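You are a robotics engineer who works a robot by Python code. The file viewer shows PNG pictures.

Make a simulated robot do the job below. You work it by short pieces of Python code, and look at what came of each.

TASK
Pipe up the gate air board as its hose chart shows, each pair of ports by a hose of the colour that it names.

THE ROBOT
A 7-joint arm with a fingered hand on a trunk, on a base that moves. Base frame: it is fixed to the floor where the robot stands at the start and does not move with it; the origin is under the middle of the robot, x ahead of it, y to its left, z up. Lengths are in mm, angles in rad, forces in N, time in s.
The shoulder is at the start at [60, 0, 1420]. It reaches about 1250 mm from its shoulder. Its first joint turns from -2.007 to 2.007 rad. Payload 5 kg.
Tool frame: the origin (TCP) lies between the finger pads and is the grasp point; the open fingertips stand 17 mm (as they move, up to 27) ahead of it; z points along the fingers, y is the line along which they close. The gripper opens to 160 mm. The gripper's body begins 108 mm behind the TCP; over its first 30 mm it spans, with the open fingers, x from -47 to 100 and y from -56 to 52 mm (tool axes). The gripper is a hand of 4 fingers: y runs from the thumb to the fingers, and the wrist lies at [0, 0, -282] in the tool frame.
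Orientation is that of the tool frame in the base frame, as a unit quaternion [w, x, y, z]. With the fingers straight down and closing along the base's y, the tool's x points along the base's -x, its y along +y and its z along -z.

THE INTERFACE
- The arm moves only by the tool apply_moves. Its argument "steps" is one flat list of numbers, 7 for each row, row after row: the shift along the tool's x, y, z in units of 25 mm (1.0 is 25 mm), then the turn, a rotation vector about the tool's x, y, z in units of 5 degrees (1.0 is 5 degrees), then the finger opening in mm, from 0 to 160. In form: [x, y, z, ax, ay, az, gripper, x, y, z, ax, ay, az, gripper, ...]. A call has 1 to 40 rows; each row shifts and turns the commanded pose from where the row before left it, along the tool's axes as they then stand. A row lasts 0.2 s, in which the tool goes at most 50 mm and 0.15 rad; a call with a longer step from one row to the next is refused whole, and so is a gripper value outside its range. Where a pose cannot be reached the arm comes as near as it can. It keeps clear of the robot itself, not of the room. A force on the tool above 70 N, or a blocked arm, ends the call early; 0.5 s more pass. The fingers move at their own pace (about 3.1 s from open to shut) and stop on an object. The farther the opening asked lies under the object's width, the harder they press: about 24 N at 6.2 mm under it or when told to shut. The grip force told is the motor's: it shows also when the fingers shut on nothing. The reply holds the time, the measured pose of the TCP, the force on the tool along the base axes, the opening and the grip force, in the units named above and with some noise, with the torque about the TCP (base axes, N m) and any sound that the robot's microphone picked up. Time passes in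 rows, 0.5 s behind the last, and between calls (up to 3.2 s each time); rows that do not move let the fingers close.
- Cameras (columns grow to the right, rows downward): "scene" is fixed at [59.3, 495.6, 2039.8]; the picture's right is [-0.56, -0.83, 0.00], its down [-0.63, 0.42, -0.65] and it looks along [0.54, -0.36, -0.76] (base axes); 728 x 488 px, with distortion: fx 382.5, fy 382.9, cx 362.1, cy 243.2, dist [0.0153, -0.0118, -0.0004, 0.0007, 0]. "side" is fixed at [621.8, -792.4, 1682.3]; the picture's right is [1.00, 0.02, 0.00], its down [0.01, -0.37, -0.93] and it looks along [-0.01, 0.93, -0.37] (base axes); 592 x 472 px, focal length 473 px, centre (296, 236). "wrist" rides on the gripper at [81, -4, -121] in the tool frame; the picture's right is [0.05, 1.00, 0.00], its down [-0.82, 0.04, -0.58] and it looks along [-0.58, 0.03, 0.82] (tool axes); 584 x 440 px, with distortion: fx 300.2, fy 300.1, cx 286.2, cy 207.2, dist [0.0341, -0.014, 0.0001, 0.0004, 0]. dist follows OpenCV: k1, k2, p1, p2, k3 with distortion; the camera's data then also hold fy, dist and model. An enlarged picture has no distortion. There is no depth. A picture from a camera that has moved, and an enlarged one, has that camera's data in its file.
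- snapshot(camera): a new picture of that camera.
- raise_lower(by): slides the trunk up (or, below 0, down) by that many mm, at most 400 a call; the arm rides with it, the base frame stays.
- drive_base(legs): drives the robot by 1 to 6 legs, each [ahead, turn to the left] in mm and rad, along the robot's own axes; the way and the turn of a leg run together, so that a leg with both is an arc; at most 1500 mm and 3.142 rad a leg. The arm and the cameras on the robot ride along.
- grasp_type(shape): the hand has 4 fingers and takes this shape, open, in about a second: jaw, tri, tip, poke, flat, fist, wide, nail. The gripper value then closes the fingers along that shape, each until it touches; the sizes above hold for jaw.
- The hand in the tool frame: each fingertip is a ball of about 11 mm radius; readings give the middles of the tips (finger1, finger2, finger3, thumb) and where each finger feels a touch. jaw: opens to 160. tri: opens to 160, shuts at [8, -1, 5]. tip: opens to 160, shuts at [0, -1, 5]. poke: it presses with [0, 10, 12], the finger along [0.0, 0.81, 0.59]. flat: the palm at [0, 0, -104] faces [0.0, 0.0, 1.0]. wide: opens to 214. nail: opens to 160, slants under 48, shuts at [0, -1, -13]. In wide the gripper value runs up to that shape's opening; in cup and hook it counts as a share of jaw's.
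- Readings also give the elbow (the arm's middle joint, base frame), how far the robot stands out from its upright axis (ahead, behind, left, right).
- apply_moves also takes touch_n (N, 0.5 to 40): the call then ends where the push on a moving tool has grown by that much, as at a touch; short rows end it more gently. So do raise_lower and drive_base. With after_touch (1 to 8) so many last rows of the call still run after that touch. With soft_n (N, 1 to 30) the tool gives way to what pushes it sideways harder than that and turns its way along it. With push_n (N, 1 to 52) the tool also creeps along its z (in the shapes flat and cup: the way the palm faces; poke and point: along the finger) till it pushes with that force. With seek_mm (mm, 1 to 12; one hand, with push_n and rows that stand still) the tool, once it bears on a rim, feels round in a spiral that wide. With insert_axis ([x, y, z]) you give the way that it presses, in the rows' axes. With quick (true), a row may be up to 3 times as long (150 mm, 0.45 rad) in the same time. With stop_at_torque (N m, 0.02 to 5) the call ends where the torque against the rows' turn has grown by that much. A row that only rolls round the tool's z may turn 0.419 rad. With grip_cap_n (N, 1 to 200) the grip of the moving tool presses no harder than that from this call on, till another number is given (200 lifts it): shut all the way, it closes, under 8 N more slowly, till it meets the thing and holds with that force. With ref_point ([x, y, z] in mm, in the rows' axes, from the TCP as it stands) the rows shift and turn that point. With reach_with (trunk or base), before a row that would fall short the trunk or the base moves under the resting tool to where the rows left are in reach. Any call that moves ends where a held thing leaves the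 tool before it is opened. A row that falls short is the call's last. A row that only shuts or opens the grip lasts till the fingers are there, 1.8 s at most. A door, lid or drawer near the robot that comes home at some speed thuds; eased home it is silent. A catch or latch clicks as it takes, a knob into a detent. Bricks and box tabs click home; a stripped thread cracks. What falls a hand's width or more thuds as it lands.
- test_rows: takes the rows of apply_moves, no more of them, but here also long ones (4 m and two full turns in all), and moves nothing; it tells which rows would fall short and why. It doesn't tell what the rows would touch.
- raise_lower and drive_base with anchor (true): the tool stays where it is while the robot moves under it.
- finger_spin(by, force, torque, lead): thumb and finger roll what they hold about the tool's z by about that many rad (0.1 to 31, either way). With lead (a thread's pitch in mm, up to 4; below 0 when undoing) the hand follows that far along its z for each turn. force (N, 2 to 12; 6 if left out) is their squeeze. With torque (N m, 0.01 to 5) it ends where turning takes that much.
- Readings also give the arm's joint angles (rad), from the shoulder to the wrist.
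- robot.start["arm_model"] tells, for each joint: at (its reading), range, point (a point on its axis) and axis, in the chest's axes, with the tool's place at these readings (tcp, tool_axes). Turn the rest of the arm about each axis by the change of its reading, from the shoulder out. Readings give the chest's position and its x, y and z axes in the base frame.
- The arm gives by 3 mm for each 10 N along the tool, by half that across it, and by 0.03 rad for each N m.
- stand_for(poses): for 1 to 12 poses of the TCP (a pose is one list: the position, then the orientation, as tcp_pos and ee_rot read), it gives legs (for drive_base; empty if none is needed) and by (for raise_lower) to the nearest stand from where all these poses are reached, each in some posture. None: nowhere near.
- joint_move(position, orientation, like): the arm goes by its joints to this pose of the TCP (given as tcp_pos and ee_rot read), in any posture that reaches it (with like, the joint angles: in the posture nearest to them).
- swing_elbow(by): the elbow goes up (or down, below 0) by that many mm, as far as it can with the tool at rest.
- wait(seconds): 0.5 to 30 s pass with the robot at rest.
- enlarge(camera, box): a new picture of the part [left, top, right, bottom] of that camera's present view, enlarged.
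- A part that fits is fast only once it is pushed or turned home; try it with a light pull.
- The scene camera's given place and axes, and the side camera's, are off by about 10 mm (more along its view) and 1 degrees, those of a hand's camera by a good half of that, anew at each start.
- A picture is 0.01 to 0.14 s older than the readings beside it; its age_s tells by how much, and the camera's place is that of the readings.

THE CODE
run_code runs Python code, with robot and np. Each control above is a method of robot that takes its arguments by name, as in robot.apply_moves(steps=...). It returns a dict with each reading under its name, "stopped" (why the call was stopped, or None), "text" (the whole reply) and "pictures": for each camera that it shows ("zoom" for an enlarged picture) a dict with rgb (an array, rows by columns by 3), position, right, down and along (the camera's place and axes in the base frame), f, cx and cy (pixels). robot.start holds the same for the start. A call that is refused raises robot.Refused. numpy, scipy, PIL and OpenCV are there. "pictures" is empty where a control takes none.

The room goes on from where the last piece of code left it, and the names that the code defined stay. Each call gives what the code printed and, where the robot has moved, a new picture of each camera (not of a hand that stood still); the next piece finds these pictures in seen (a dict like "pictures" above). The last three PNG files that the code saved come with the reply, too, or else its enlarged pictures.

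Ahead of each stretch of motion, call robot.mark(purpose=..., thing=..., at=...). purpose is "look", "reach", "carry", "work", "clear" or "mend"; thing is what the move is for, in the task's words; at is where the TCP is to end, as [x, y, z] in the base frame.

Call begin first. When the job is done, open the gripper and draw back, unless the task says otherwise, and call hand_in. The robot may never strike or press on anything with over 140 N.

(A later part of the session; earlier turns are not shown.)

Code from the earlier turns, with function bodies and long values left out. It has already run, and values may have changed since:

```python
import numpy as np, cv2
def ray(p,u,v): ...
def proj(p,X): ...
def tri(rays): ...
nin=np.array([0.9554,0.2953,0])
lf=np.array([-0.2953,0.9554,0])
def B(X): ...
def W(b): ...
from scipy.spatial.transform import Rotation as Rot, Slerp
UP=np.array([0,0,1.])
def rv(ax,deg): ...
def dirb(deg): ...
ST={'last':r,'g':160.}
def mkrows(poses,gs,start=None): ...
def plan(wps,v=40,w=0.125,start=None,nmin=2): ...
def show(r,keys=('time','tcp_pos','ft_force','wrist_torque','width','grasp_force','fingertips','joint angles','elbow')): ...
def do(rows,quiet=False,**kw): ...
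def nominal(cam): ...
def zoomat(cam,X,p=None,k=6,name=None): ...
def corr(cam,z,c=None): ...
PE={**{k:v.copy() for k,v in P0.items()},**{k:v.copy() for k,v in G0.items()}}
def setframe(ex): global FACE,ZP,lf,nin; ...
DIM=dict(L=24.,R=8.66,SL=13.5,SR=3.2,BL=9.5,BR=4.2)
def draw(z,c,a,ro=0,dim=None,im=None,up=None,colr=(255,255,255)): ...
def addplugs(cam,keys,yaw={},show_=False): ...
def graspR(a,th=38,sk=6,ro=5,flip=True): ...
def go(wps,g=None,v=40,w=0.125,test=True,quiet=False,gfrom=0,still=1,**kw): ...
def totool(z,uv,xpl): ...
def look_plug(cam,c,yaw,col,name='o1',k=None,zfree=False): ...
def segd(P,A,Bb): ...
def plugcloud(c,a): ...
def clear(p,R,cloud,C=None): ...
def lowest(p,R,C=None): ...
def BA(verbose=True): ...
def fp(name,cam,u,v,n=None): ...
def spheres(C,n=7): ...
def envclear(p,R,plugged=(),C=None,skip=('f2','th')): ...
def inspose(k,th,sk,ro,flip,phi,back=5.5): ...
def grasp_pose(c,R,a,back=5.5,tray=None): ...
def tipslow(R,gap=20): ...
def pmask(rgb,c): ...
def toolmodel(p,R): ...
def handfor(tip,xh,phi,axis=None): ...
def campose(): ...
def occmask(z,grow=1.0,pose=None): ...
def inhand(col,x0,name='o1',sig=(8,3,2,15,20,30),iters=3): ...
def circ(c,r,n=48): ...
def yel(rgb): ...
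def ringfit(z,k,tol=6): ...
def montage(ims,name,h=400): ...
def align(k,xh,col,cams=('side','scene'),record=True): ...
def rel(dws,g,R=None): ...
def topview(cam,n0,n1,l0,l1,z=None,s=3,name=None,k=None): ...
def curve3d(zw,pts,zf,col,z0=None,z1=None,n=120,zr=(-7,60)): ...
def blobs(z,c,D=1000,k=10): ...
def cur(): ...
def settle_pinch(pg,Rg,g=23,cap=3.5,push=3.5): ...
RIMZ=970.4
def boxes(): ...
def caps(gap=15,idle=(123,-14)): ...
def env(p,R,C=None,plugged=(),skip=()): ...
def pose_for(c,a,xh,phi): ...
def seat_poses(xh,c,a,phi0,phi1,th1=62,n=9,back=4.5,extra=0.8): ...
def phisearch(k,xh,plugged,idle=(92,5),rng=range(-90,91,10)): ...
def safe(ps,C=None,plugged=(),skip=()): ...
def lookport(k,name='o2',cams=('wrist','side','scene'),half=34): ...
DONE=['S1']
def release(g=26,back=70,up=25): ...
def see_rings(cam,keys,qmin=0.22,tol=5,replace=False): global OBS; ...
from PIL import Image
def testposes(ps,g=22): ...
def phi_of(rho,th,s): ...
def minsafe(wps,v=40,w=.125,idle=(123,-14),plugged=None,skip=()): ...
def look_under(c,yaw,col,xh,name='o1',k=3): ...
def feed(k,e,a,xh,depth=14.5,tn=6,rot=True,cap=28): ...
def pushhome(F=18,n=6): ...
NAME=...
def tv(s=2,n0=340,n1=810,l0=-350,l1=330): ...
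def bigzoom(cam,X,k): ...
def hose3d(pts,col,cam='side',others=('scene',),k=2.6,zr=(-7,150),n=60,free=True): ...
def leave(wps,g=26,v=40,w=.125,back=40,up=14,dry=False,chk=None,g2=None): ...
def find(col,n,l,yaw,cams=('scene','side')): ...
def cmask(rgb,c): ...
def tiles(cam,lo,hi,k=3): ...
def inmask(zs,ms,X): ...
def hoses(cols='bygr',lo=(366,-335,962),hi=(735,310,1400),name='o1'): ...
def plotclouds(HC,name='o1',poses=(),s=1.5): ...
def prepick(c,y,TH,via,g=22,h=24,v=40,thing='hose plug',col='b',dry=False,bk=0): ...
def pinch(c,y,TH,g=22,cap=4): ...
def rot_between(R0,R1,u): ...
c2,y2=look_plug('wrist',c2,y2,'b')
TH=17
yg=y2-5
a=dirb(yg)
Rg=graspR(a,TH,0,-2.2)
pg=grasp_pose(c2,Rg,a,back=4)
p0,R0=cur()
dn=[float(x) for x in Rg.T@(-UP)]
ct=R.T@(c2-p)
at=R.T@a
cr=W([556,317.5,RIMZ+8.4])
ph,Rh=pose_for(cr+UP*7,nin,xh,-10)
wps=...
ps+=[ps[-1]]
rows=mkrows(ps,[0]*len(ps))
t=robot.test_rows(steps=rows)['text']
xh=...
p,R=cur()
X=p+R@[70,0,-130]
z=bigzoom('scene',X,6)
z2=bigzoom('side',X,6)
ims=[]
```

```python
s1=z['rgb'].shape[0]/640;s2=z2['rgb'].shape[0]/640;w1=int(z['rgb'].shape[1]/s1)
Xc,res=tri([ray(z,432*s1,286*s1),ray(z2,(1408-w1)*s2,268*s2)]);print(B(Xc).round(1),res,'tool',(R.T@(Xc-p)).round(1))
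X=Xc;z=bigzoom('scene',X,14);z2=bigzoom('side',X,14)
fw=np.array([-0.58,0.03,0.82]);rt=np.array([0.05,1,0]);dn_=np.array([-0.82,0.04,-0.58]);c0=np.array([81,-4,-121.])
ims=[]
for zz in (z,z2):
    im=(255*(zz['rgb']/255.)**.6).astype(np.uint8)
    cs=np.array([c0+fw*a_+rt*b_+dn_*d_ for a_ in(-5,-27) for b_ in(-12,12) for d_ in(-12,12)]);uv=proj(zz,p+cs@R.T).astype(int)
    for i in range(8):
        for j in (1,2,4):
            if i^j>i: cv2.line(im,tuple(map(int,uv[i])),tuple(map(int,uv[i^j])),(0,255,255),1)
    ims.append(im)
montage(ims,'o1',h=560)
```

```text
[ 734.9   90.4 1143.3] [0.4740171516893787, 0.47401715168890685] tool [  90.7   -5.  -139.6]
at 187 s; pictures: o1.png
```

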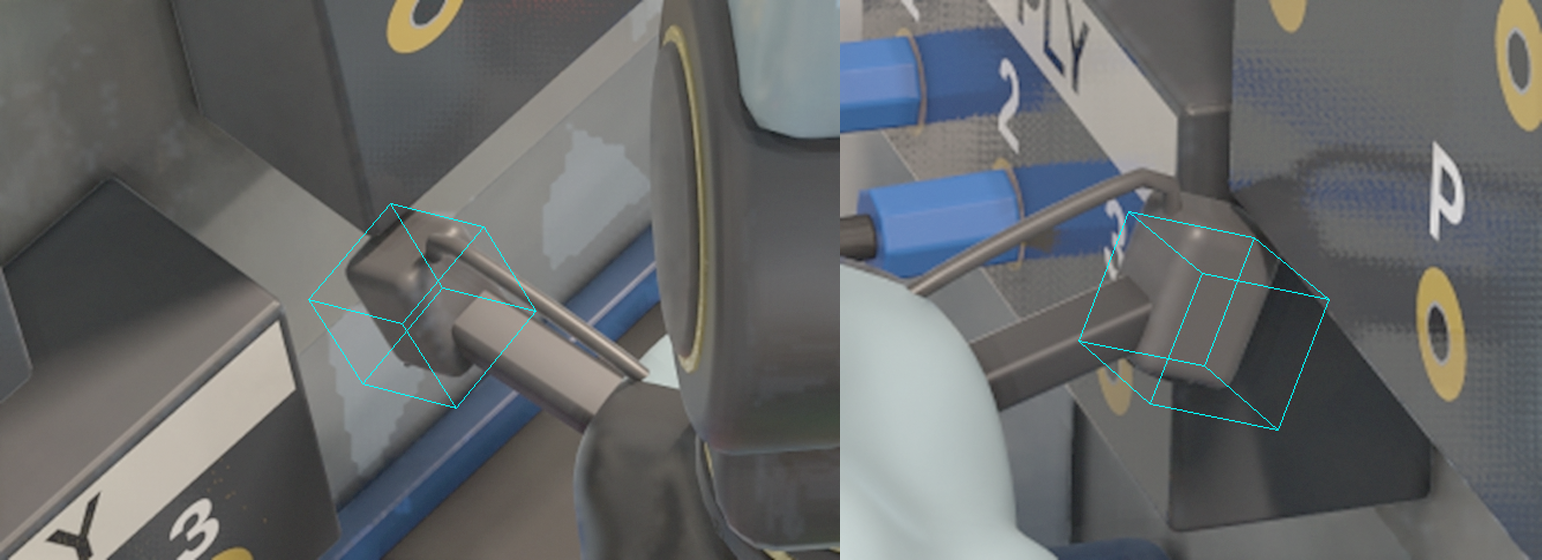

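```python
_caps_old=caps
def caps(gap=15,idle=(123,-14)):
    C=_caps_old(gap,idle);A=lambda *x:np.array(x,float)
    C['cam']=[(A(90,-4.5,-138),A(93,-4.5,-142),19),(A(86,-4,-138),A(40,0,-135),10),(A(95,-4,-156),A(40,0,-160),5)];return C
CP=caps(idle=(90,5))
p,R=cur();print(env(p,R,caps(),DONE)['cam'])
R1=rv(lf,-7)@R;print(B(R1[:,2]))
ps=plan([(p+W([-10,0,-.5]),rot_between(R,R1,.6)),(p+W([-28,2,3]),R1)],v=5,w=.04)
print([env(p_,R_,caps(),DONE)['cam'][0] for p_,R_ in ps])
robot.mark(purpose='mend',thing='ease the hand away from the main valve',at=[float(x) for x in ps[-1][0]])
r=do(mkrows(ps,[0]*len(ps)),touch_n=8)
xh=inhand('b',xh,sig=(4,2,2,10,8,30))
```

```text
(-6.1, 'main')
[ 0.34422011  0.02764867 -0.93848179]
[-5.7, -2.0, 6.4, 12.8, 19.2, 25.8, 29.8, 31.1]
stopped: stopped in row 1: the force on the tool changed by as much as was asked; the commanded pose now lies on the row's line, as far along as the tool got | B [679.9  80.9 986.2]
{'time': 187.8, 'tcp_pos': [625.0, 279.5, 986.2], 'ft_force': [0.2, -0.3, 0.0], 'wrist_torque': [0.0, -0.01, -0.02], 'width': 9.3, 'grasp_force': 4.0, 'fingertips': [[30.0, 106.0, -0.6], [-0.1, 15.7, 6.5], [-29.8, 105.6, -0.1], [0.9, -15.4, 4.1]], 'joint angles': [-0.293, 1.279, 0.19, 1.808, 0.726, -0.237, 0.763], 'elbow': [524.9, 148.8, 1710.3]}
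['touch: [-, [-1.4, 5.9, 10.0], -, [-1.7, -6.1, 8.6]]', "joints allow a turn about the tool's z of: [3.316, -6.109]", 'stops so far: 1, the hardest at 77 N', "stopped in row 1: the force on the tool changed by as much as was asked; the commanded pose now lies on the row's line, as far along as the tool got"]
in hand [ 3.8 -0.3 12.4 25.  -1.9  6.5] fit 74 tip [710.6  85.2 969.9] pitch -11.5 yaw 7.8
at 188 s; pictures: scene, wrist, side, o1.png
```

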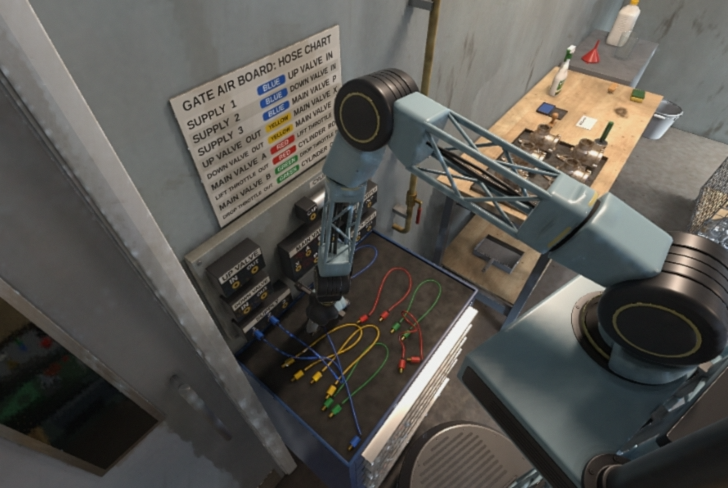

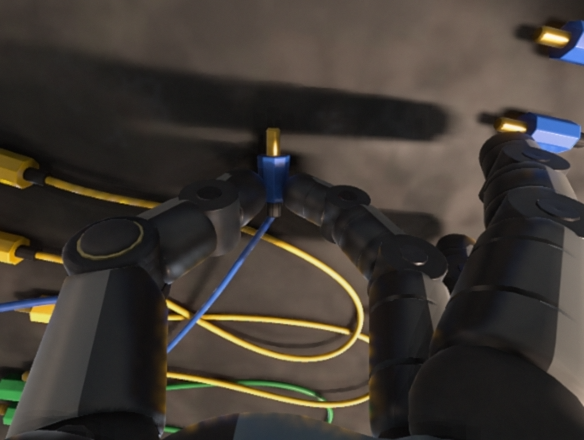

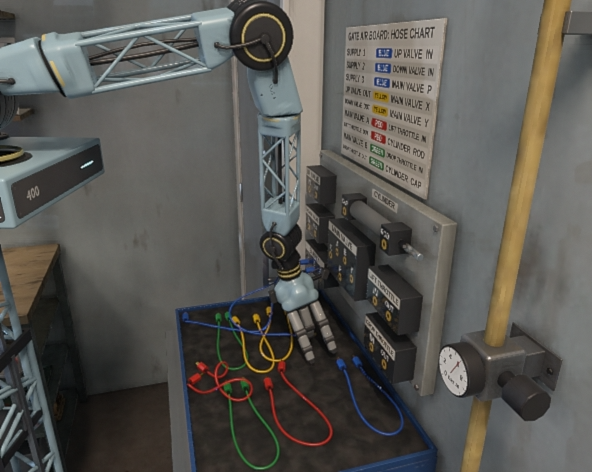

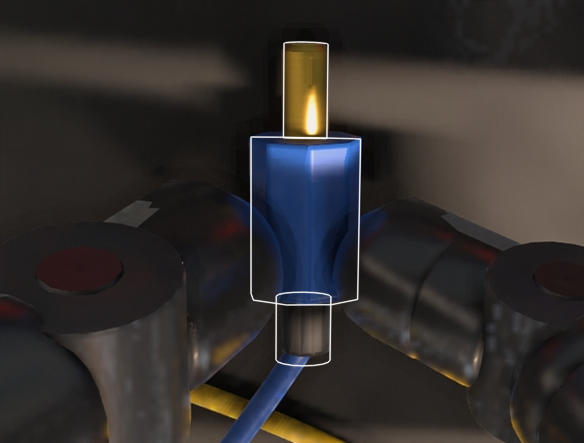

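```python
p,R=cur();print(env(p,R,caps(),DONE)['cam'])
xh=np.array([3.3,-.5,12.4,24,-1.9,0]);R1=rv(lf,-10)@R
cr=W([556,317.5,RIMZ+8.4]);ph,Rh=pose_for(cr+UP*7,nin,xh,-11)
w1=[(p+W([-9,0,.5]),rot_between(R,R1,.5)),(p+W([-26,2,8]),R1)]
w2=[(W([615,95,1025]),rot_between(R1,Rh,.2)),(W([555,135,1100]),rot_between(R1,Rh,.5)),(W([536,240,1118]),rot_between(R1,Rh,.9)),(W([548,315,1085]),Rh),(ph,Rh)]
ps=plan(w1,v=7,w=.045)[:-1];ps+=plan(w2,v=26,w=.07,start=ps[-1]);ps+=[ps[-1]]
print([env(p_,R_,caps(),DONE)['cam'][0] for p_,R_ in ps])
rows=mkrows(ps,[0]*len(ps));t=robot.test_rows(steps=rows)['text'];print(t[:30],len(ps))
robot.mark(purpose='carry',thing='blue hose plug: onto the tray rim to deepen the grip',at=[float(x) for x in ph])
if t.startswith('every'):
    r=do(rows);xh=inhand('b',xh,sig=(4,2,2,10,8,30))
```

```text
(-5.6, 'main')
[-5.3, -1.4, 8.2, 18.0, 29.0, 36.2, 41.6, 57.6, 78.3, 97.3, 115.5, 126.9, 137.6, 146.9, 153.4, 153.2, 135.8, 120.2, 106.7, 101.0, 100.7, 100.7, 100.7, 100.7, 100.7, 100.7]
every row is in reach
fingerti 26
stopped: None | B [547.  318.4 996.1]
{'time': 193.1, 'tcp_pos': [427.5, 466.8, 996.1], 'ft_force': [0.1, 0.2, -0.9], 'wrist_torque': [-0.02, -0.01, 0.0], 'width': 8.1, 'grasp_force': 2.8, 'fingertips': [[29.5, 110.1, -4.4], [-0.1, 15.7, 6.5], [-30.3, 109.6, -3.9], [0.9, -15.4, 4.1]], 'joint angles': [-0.654, 1.393, 0.487, 1.854, 1.117, -0.911, 0.85], 'elbow': [444.3, 320.5, 1656.0]}
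['touch: [-, [-1.3, 6.2, 10.0], -, [-0.5, -6.6, 9.2]]', "joints allow a turn about the tool's z of: [2.618, -6.283]", 'stops so far: 1, the hardest at 77 N']
in hand [ 4.  -0.4 12.8 27.3 -2.1 -1. ] fit 70 tip [581.7 316.  986. ] pitch -3.0 yaw -0.5
at 193 s; pictures: scene, wrist, side, o1.png
```

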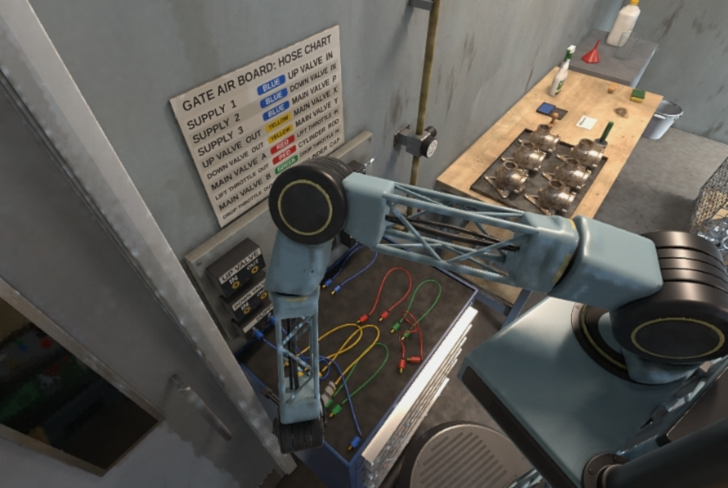

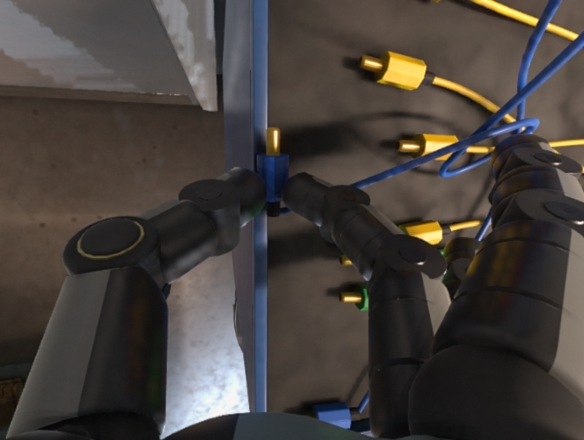

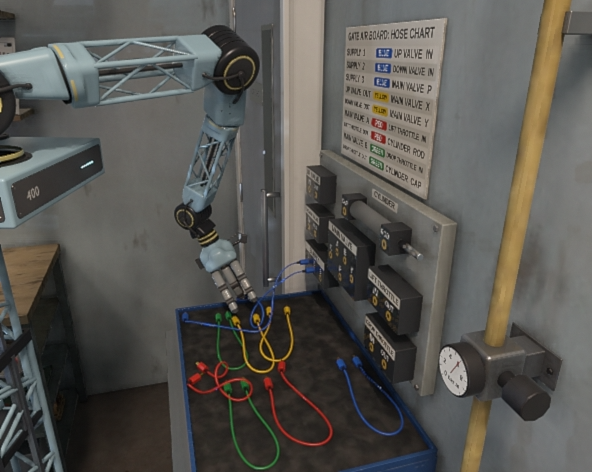

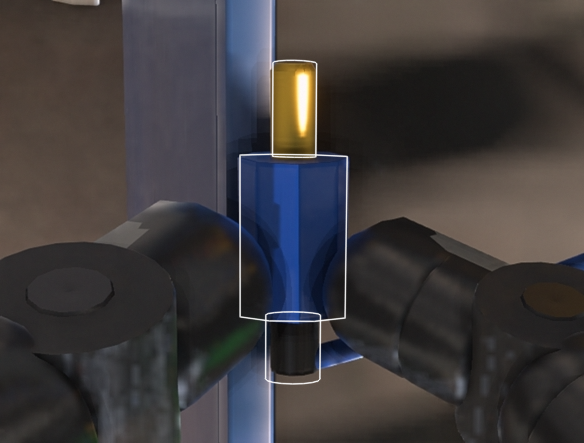

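```python
def rimprofile(c,a,span=(-14,14),ahead=(18,50),zt=None,name='o2'):
    zt=RIMZ if zt is None else zt
    z=corr('wrist',zoomat('wrist',c+a*25,corr('wrist',nominal('wrist')),k=2.6));side=np.cross(UP,a)
    us=np.arange(span[0],span[1],.125);vs=np.arange(ahead[1],ahead[0],-.25);c0=c*[1,1,0]+UP*zt
    X=c0+vs[:,None,None]*a+us[None,::-1,None]*side;uv=(proj(z,X.reshape(-1,3))-.5).astype(np.float32).reshape(len(vs),len(us),2)
    im=cv2.remap(z['rgb'],uv[...,0],uv[...,1],cv2.INTER_CUBIC);im=cv2.resize(im,None,fx=3,fy=3)
    for u in range(span[0],span[1]+1,2):
        x=int((span[1]-u)*24);cv2.line(im,(x,0),(x,14 if u else 400),(255,255,255),1);cv2.putText(im,str(u),(x-8,28),0,.4,(255,255,255))
    Image.fromarray(im).save(name+'.png')
p,R=cur();hc,ha,_,_=toolmodel(p,R)(xh);print(B(hc));rimprofile(hc,nin)
```

```text
[556.07179423 316.20598091 987.39027826]
at 193 s; pictures: o2.png
```

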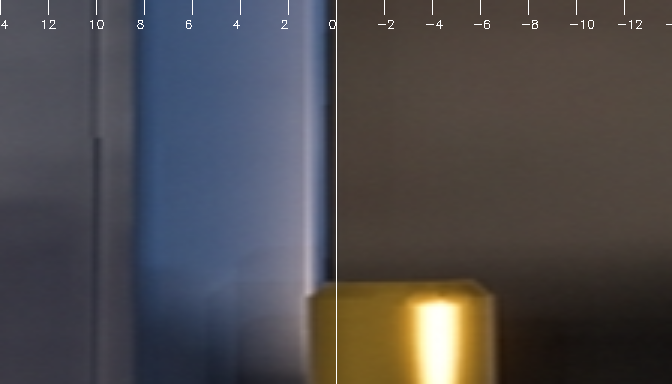

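```python
def seat(xh,cc,a,rho0,rho1,th1=66,n=10,dry=False,back=4.5,tn=14):
    xs=xh.copy();xs[4]=-2.5
    f0=phi_of(rho0,xs[3],xs[4]);p1=pose_for(cc+UP*3,a,xs,f0);p2=pose_for(cc,a,xs,f0)
    sp,xe=seat_poses(xs,cc,a,f0,phi_of(rho1,th1,xs[4]),th1=th1,n=n,back=back)
    print('low',lowest(*sp[-1],caps(idle=(117,-9))),'env',envclear(*sp[-1],DONE,{k:v for k,v in caps(idle=(117,-9)).items() if k in('cam','palm','f1')}),envclear(*p1,DONE,{k:v for k,v in caps(idle=(107,-2)).items() if k in('cam','palm','f1')}))
    p0,R0=cur();ps=plan([p1,p2],v=4.5,w=.06,start=(p0,R0));n1=len(ps)
    t=robot.test_rows(steps=mkrows(ps+sp,[0]*(n1+n),start=(p0,R0)))['text']
    if dry or not t.startswith('every'): print('not moved',t[:300]);return None
    robot.mark(purpose='work',thing='hose plug: deepen the grip on the rest',at=[float(x) for x in sp[-1][0]])
    r=do(mkrows(ps,[0]*n1,start=(p0,R0)),quiet=True)
    if r['stopped']: show(r);return None
    r=do(mkrows(sp+[sp[-1]],[0]*(n+1),start=p2),grip_cap_n=1.5,touch_n=tn);return xe
xe=seat(xh,W([565,321.2,RIMZ+8.2]),nin,-12,-16)
if xe is not None: xh=inhand('b',xe,sig=(4,2,3,10,8,30))
```

```text
low {'f2': 12.1, 'th': 0.5, 'f1': 72.1, 'f3': 19.2, 'cam': 96.1, 'palm': 10.2} env (np.float64(2.5), 'palm', 'rimL') (np.float64(56.1), 'f1', 'tray')
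stopped: None | B [557.4 322.3 980.5]
{'time': 197.1, 'tcp_pos': [436.2, 473.6, 980.5], 'ft_force': [0.3, 0.0, 1.4], 'wrist_torque': [0.01, -0.02, 0.0], 'width': 8.6, 'grasp_force': 1.4, 'fingertips': [[31.3, 118.1, -9.1], [-0.1, 17.4, 7.2], [-29.8, 116.7, -9.3], [-0.3, -17.0, 4.6]], 'joint angles': [-0.995, 1.649, 0.279, 1.73, 0.864, -1.546, 1.264], 'elbow': [321.1, 422.5, 1530.2]}
['touch: [-, [-1.1, 9.9, 6.4], -, [0.1, -6.2, 5.8]]', "joints allow a turn about the tool's z of: [2.094, -4.538]", 'stops so far: 1, the hardest at 77 N']
in hand [ 4.9  0.8 10.7 53.3 -8.  -0.5] fit 92 tip [591.4 323.4 985.4] pitch 10.6 yaw 9.0
at 197 s; pictures: scene, wrist, side, o1.png
```

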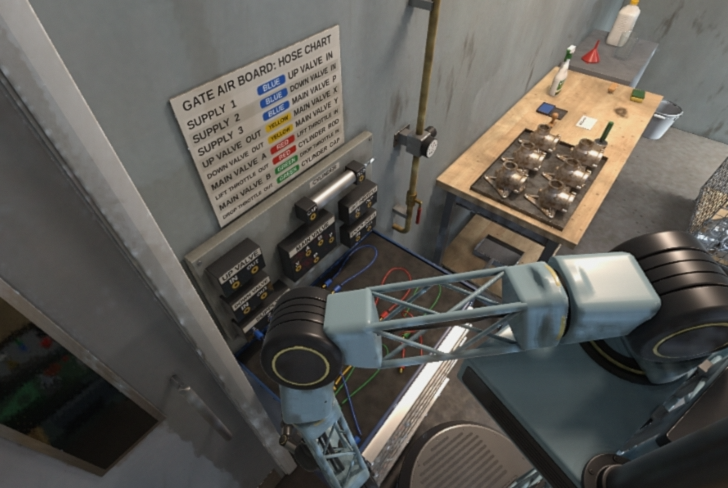

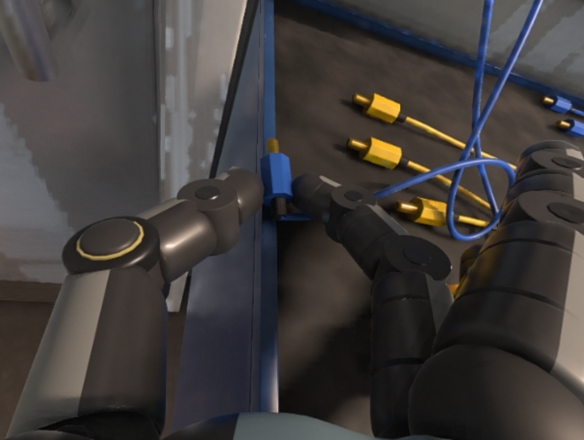

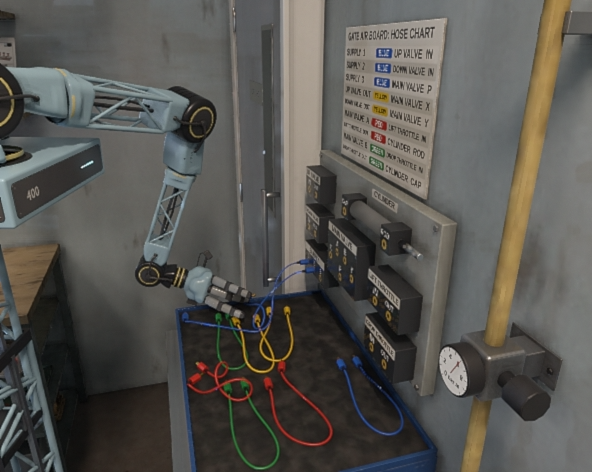

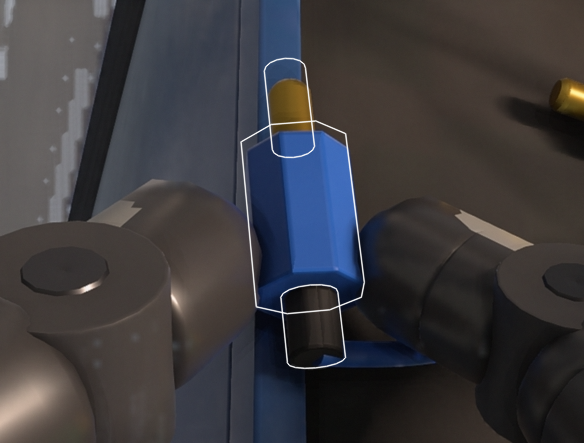

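```python
xh=np.array([2.8,.3,10,65,-5,0])
phisearch('DI',xh,DONE,idle=(94,4.5),rng=range(-60,61,5))
phisearch('UI',xh,DONE+['DI'],idle=(94,4.5),rng=range(-60,61,10))
```

```text
DI -60:1(f1/up) -55:4(f1/up) -50:8(f1/up) -45:9(f1/down) -40:4(f1/down) -35:0(f1/down) -30:-1(f1/down) -25:-1(f1/down) -20:0(f1/down) -15:3(f1/down) -10:5(f1/down) -5:6(f1/down) 0:7(f1/down) 5:7(f1/down) 10:7(f1/down) 15:6(f1/down) 20:7(f1/down) 25:9(f1/sup) 30:3(f1/sup) 35:-1(f1/sup) 40:-1(f1/sup) 45:-1(f1/sup) 50:-1(f1/sup) 55:-1(f1/sup) 60:-1(f1/sup)
UI -60:24(f1/up) -50:15(f1/up) -40:4(f1/up) -30:-1(f1/up) -20:0(f1/up) -10:5(f1/up) 0:7(f1/up) 10:7(f1/up) 20:7(f1/up) 30:3(f1/down) 40:-1(f1/down) 50:-1(f1/down) 60:-1(f1/down)
at 197 s; pictures: none, as the robot has not moved
```

```python
def toport(k,xh,phi,via,col,v=32,w=.11,cap=9,off=13,skipn=3,dry=False,cams=('side','scene')):
    pi,Ri=handfor(PE[k]-nin*off,xh,phi);p0,R0=cur()
    wps=[(W(b) if np.linalg.norm(b)>300 else p0+W(b),rot_between(R0,Ri,u)) for b,u in via]+[(pi-nin*22,Ri),(pi,Ri)]
    ps=plan(wps,v=v,w=w);sf=safe(ps,None,DONE);i=skipn+int(np.argmin([x[0] for x in sf[skipn:]]));print(len(ps),'min',i,sf[i],[x[0] for x in sf])
    if dry or sf[i][0]<6: print('not moved');return None
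    robot.mark(purpose='carry',thing={'b':'blue','y':'yellow','g':'green','r':'red'}[col]+' hose to '+NAME[k],at=[float(x) for x in pi])
    r=go(wps,g=0,v=v,w=w,grip_cap_n=cap)
    if r is None or r['stopped']: return None
    xh=inhand(col,xh,sig=(4,2,3,10,8,30));e,a,dx=align(k,xh,col,cams=cams);return xh,e,a
o=toport('DI',xh,8,[([0,0,25],.05),([585,300,1100],.45),([640,262,1200],.9)],'b')
```

```text
12 min 11 (25.7, 'f1/down') [9.2, 27.1, 55.2, 67.1, 63.4, 63.9, 59.5, 60.2, 62.0, 49.6, 32.2, 25.7]
stopped: None | B [ 693.1  253.2 1214.3]
{'time': 200.0, 'tcp_pos': [586.3, 448.0, 1214.3], 'ft_force': [0.9, 0.4, -0.1], 'wrist_torque': [-0.01, 0.02, -0.01], 'width': 8.9, 'grasp_force': 3.7, 'fingertips': [[30.3, 103.0, 0.2], [-0.1, 17.4, 7.2], [-30.4, 104.3, -0.1], [-0.3, -17.0, 4.6]], 'joint angles': [-0.6, 1.148, 0.291, 2.143, 0.436, -1.358, 1.726], 'elbow': [443.6, 279.3, 1781.2]}
['touch: [-, [-0.5, 9.0, 6.0], -, [-0.5, -5.9, 5.1]]', "joints allow a turn about the tool's z of: [2.443, -4.014]", 'stops so far: 1, the hardest at 77 N']
err [ 1.7  0.9 -2.4] [ 0.1  -0.05  0.17]
in hand [ 3.6  0.9 11.4 56.4 -6.3 -0.2] fit 36 tip [ 729.8  250.9 1216.2] pitch 8.5 yaw -1.3
wrist ring off [0.1 1.5] q 0.7; side ring off [ 0.  -0.1] q 0.19; scene ring off [ 0.  -0.1] q 0.69; side depth 1.2 score 0.63 lever 0.67; scene depth 1.8 score 0.46 lever 0.38; 
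port - tip [ 7.9  0.4 -0.6] depth shift 1.4
at 201 s; pictures: scene, wrist, side, o1.png, o2.png
```

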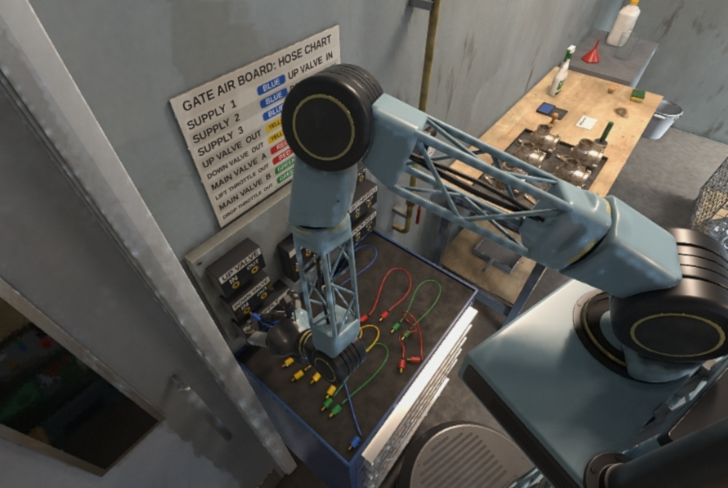

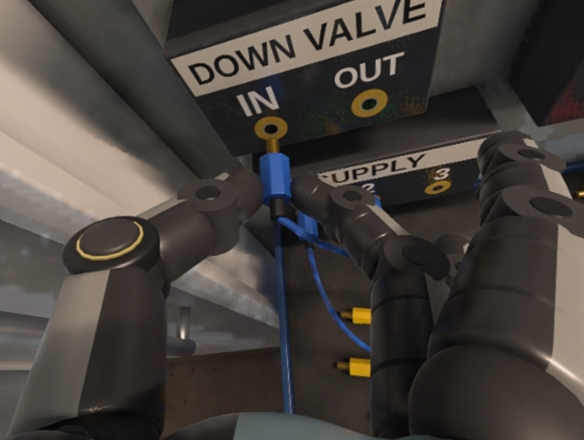

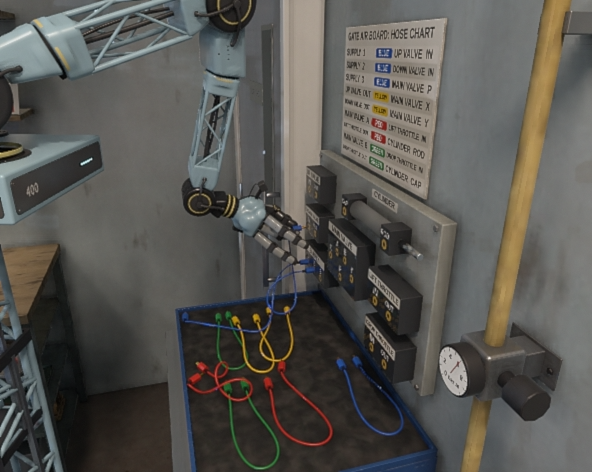

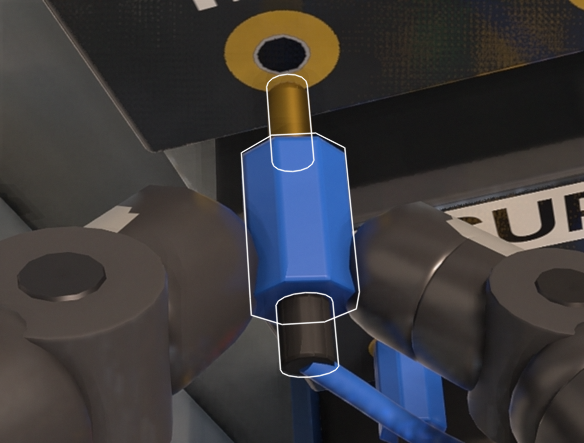

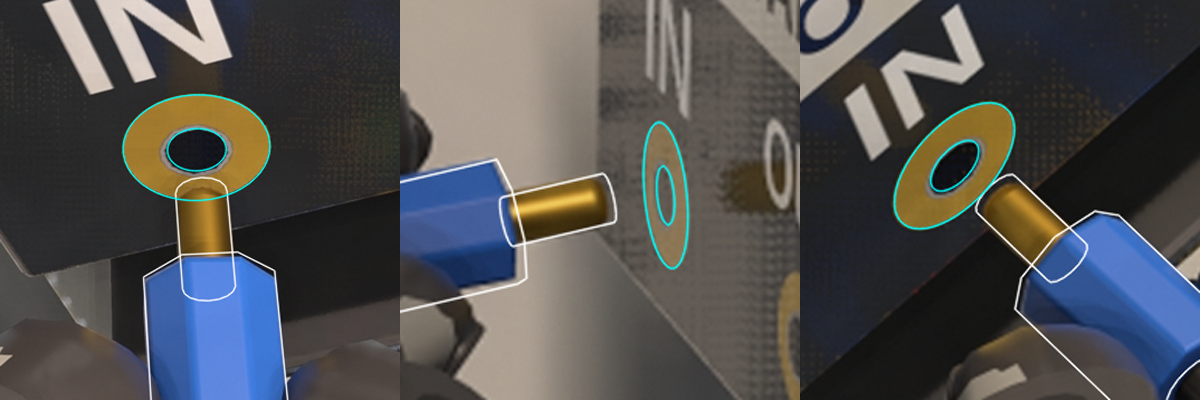

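```python
xh,e,a=o
def endclear(k,e,a,xh,frac=1.):
    p,R=cur();c,a_,_,_=toolmodel(p,R)(xh);tip=c+a_*(12+DIM['SL']);ax=np.cross(a,nin);Q=Rot.from_rotvec(frac*ax/np.linalg.norm(ax)*np.arcsin(np.linalg.norm(ax))).as_matrix()
    pe=tip+W([e[0]+13.7,e[1],e[2]])+Q@(p-tip);print(env(pe,Q@R,caps(idle=(94,4.5)),DONE,skip=()));return pe,Q@R
e=e+[1,0,0];endclear('DI',e,a,xh)
r=feed('DI',e,a,xh)
if r and r['adv']>6: r=pushhome()
lookport('DI')
```

```text
{'f2': (9.9, 'down'), 'th': (5.4, 'down'), 'f1': (7.1, 'down'), 'f3': (33.0, 'sup'), 'cam': (68.3, 'up'), 'palm': (87.7, 'up')}
stopped: stopped in row 11: the force on the tool changed by as much as was asked; the commanded pose now lies on the row's line, as far along as the tool got | B [ 710.9  253.3 1219.4]
{'time': 203.4, 'tcp_pos': [603.3, 453.4, 1219.4], 'ft_force': [-1.0, 0.5, -0.3], 'wrist_torque': [0.0, 0.02, 0.01], 'width': 9.0, 'grasp_force': 23.6, 'fingertips': [[29.6, 93.3, 4.3], [0.0, 17.4, 6.6], [-29.2, 94.8, 4.7], [-0.1, -15.0, 3.3]], 'joint angles': [-0.539, 1.063, 0.318, 2.126, 0.447, -1.107, 1.66], 'elbow': [446.5, 247.3, 1822.3]}
['touch: [-, [-0.2, 9.6, 6.4], -, [-0.5, -5.9, 4.4]]', "joints allow a turn about the tool's z of: [2.443, -4.363]", 'stops so far: 1, the hardest at 77 N', "stopped in row 11: the force on the tool changed by as much as was asked; the commanded pose now lies on the row's line, as far along as the tool got"]
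stem in by 8.8
stopped: None | B [ 713.8  253.8 1219.3]
{'time': 204.8, 'tcp_pos': [605.9, 454.7, 1219.3], 'ft_force': [-16.9, -4.4, -3.3], 'wrist_torque': [0.0, 0.07, -0.02], 'width': 9.1, 'grasp_force': 24.2, 'fingertips': [[29.6, 94.7, 5.3], [-0.8, 17.3, 5.9], [-30.0, 94.1, 5.5], [-0.1, -15.0, 3.3]], 'joint angles': [-0.534, 1.061, 0.318, 2.115, 0.447, -1.086, 1.653], 'elbow': [444.6, 244.2, 1822.4]}
['mean force: [-11.16, -3.17, -1.42]', 'touch: [-, [0.1, 10.2, 5.5], -, [-0.4, -6.2, 4.8]]', "joints allow a turn about the tool's z of: [2.443, -4.538]", 'stops so far: 1, the hardest at 77 N']
at 205 s; pictures: scene, wrist, side, o2.png
```

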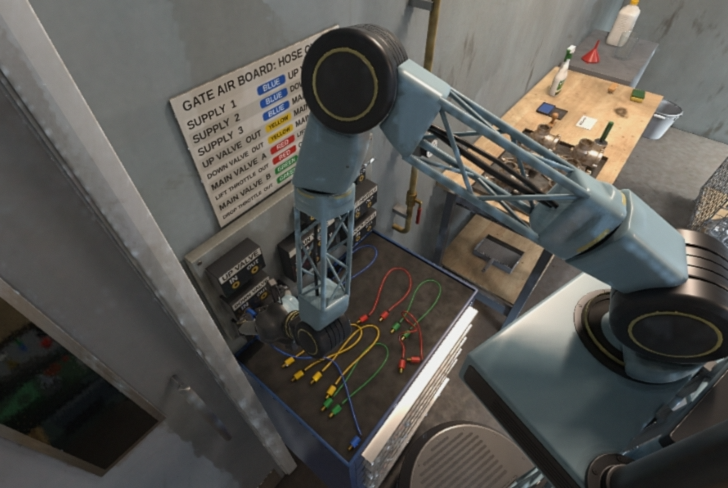

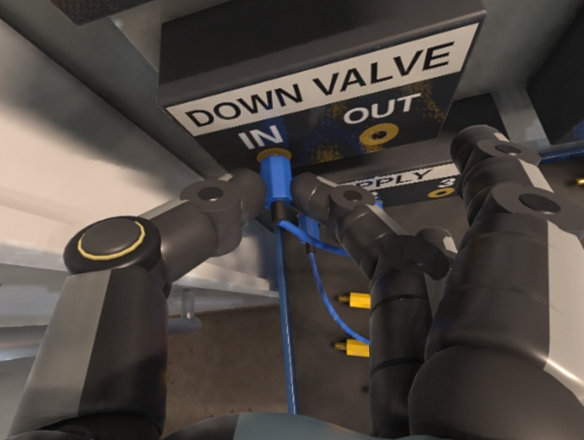

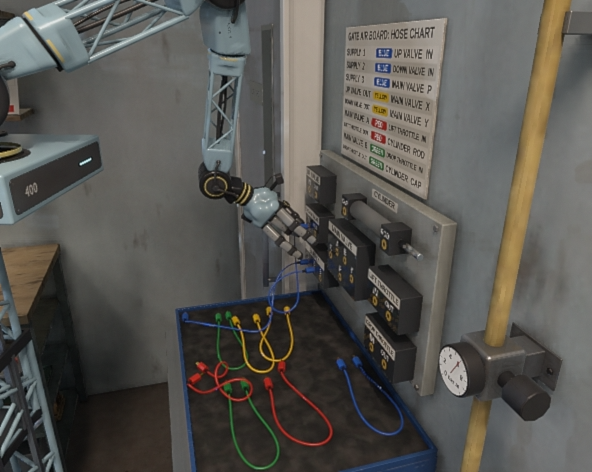

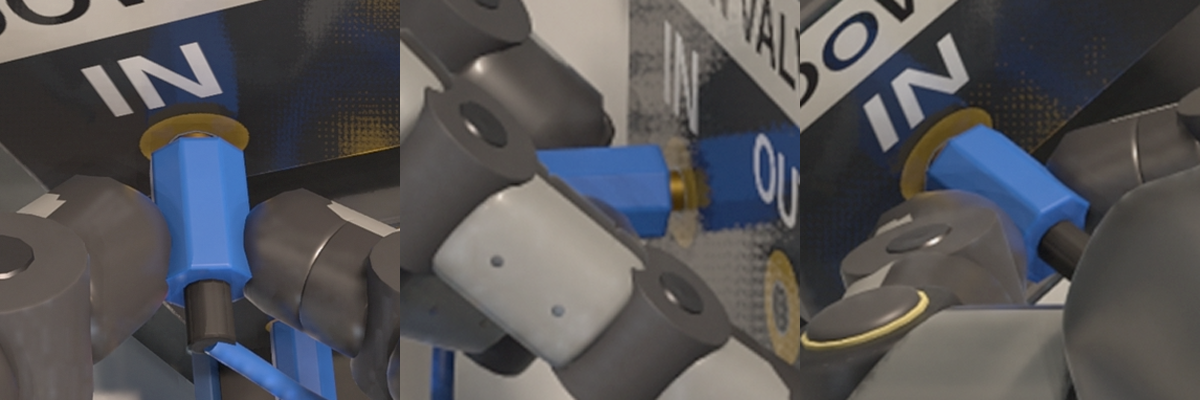

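```python
r=pushhome(F=27,n=6);lookport('DI')
```

```text
stopped: None | B [ 718.7  255.2 1218.5]
{'time': 206.3, 'tcp_pos': [610.2, 457.5, 1218.5], 'ft_force': [-25.9, -6.3, -4.1], 'wrist_torque': [-0.01, 0.08, -0.08], 'width': 9.8, 'grasp_force': 24.5, 'fingertips': [[29.6, 94.7, 5.3], [-0.8, 17.3, 5.9], [-30.0, 94.1, 5.5], [-0.1, -15.0, 3.3]], 'joint angles': [-0.531, 1.063, 0.318, 2.103, 0.445, -1.073, 1.646], 'elbow': [446.5, 241.9, 1821.1]}
['mean force: [-20.88, -5.06, -3.53]', 'touch: [-, [0.4, 10.8, 5.4], -, [0.5, -4.8, 3.8]]', "joints allow a turn about the tool's z of: [2.443, -4.538]", 'heard: snap', 'stops so far: 1, the hardest at 77 N']
at 206 s; pictures: scene, wrist, side, o2.png
```

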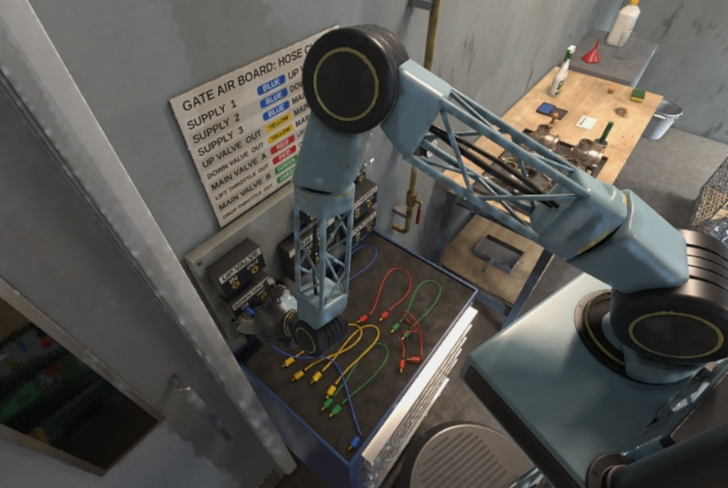

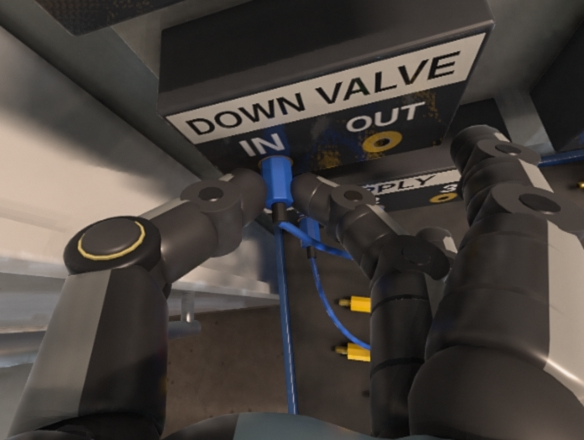

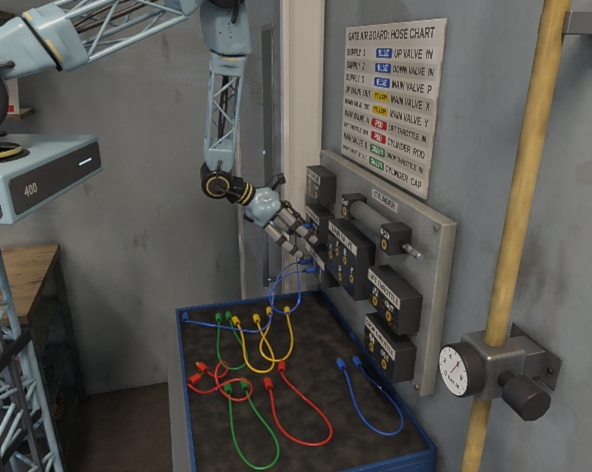

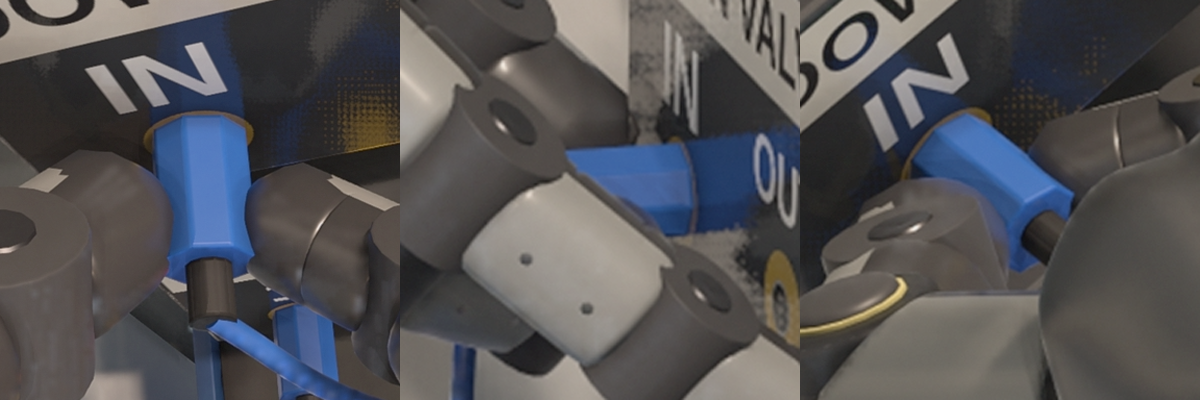

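```python
DONE.append('DI')
z=bigzoom('side',W([560,200,1060]),2.6);z2=bigzoom('scene',W([430,240,968]),5);montage([z['rgb'],z2['rgb']],'o1',h=640)
Image.fromarray(topview('scene',340,560,120,340,s=4)).save('o2.png')
c,y=find('b',381,267,90)
```

```text
scene plug [379.1 268.1  86.4] moved [-1.9  1.1] fit 39
side plug [379.1 268.2  85.2] moved [-1.9  1.2] fit 75
at 206 s; pictures: o1.png, o2.png
```

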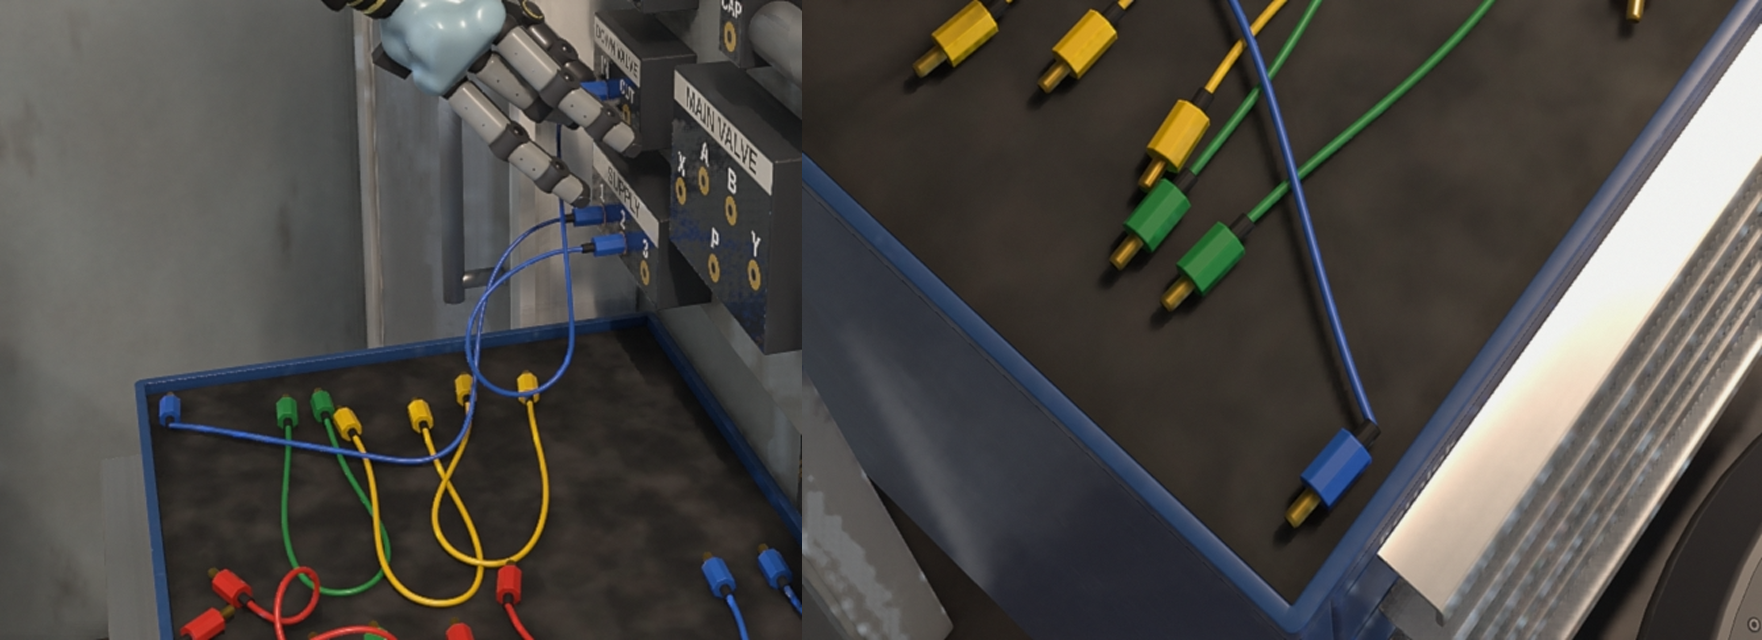

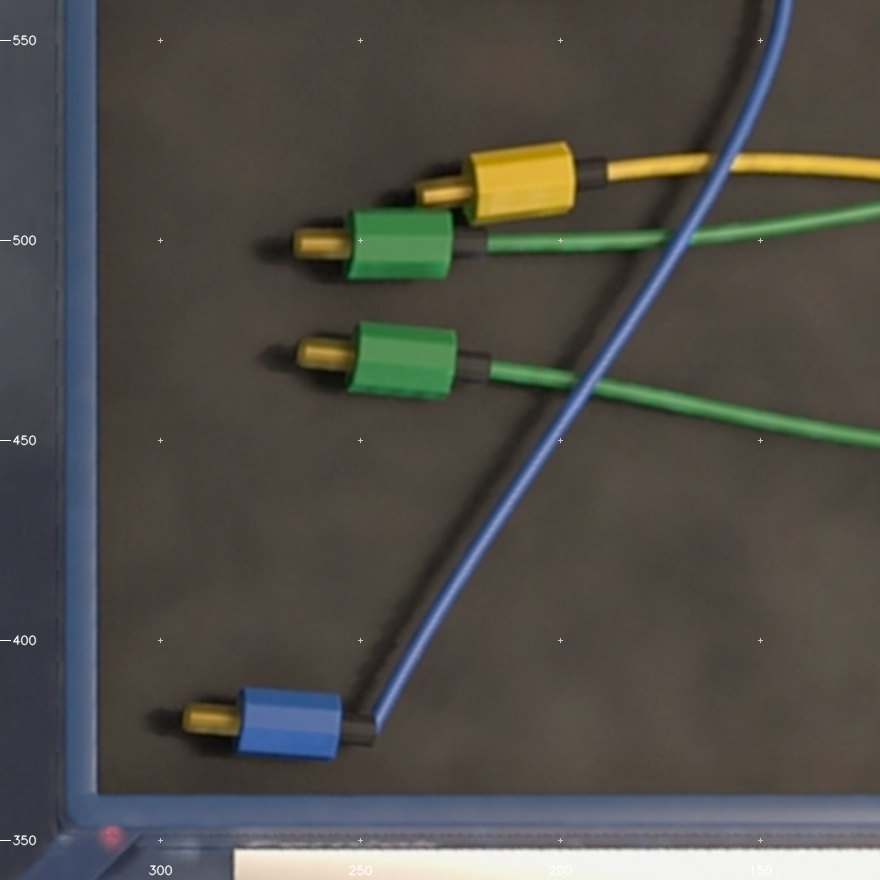

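```python
def leave(wps,g=26,v=40,w=.125,back=40,up=14,dry=False,chk=None,g2=None,lim=6):
    p,R=cur();F=max(0,-np.array(ST['last']['ft_force'])@nin)
    w0=[(p-R[:,2]*back*.45+R[:,0]*up*.3-nin*3,R),(p-R[:,2]*back+R[:,0]*up-nin*6,R)]
    ps=[(p,R)]+plan(w0+wps,v,w,start=(p,R));ps=ps+[ps[-1]]
    gs=[g if (g2 is None or i<6) else g2 for i in range(len(ps))]
    rows=rel([[-F*.3-2,0,0]],0,R)+mkrows(ps,gs,start=(p+nin*2,R))
    sf=safe(ps[3:],caps(gap=g),DONE[:-1]);i=int(np.argmin([x[0] for x in sf]));print('rows',len(rows)//7,'min clear',i,sf[i],[x[0] for x in sf])
    if chk is not None: print('hose',[min(clear(a_,b_,chk,caps(gap=g)).values()) for a_,b_ in ps])
    t=robot.test_rows(steps=rows)['text']
    if not t.startswith('every row') or sf[i][0]<lim: print('NOT MOVED',t);return None
    if dry: return None
    robot.mark(purpose='clear',thing='hose plug in '+NAME[DONE[-1]]+', on to the next plug',at=[float(x) for x in ps[-1][0]])
    r=do(rows,grip_cap_n=6);print('err',(B(r['tcp_pos'])-B(wps[-1][0])).round(1));return r
a=dirb(88);Rg=graspR(a,16,0,-2.2);pg=grasp_pose(W([394,268.5,ZP]),Rg,a,back=9);print(B(pg))
p0,R0=cur()
wps=[(W([570,255,1200]),rot_between(R0,Rg,.25)),(W([440,258,1080]),rot_between(R0,Rg,.8)),(pg+UP*32,Rg)]
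r=leave(wps,g=30)
if r:
    c,y=look_plug('wrist',c,y,'b');rimprofile(W([362,268,ZP]),dirb(90),span=(-24,14),ahead=(-5,30))
```

```text
[393.82219776 258.12169625 979.2446821 ]
rows 21 min clear 15 (26.3, 'th/rimF') [62.6, 86.7, 107.1, 117.2, 121.7, 117.9, 109.3, 99.4, 90.3, 84.8, 85.7, 88.8, 76.7, 48.6, 31.7, 26.3, 26.3]
stopped: None | B [ 399.1  257.2 1009. ]
{'time': 210.7, 'tcp_pos': [304.5, 364.3, 1009.0], 'ft_force': [-0.6, 0.0, -0.4], 'wrist_torque': [0.05, 0.02, -0.01], 'width': 30.4, 'grasp_force': 0.0, 'fingertips': [[29.4, 125.7, -15.6], [-0.6, 25.5, 5.7], [-30.0, 124.9, -15.4], [0.5, -28.7, 3.8]], 'joint angles': [-0.799, 1.244, 0.021, 2.185, -0.534, -0.471, 1.042], 'elbow': [397.8, 349.4, 1736.3]}
["joints allow a turn about the tool's z of: [4.189, -3.665]", 'stops so far: 1, the hardest at 77 N']
err [ 5.3 -0.9 -2.2]
wrist plug [380.4 267.   85.6] moved [ 1.3 -1.1] fit 31
at 211 s; pictures: scene, wrist, side, o1.png, o2.png
```

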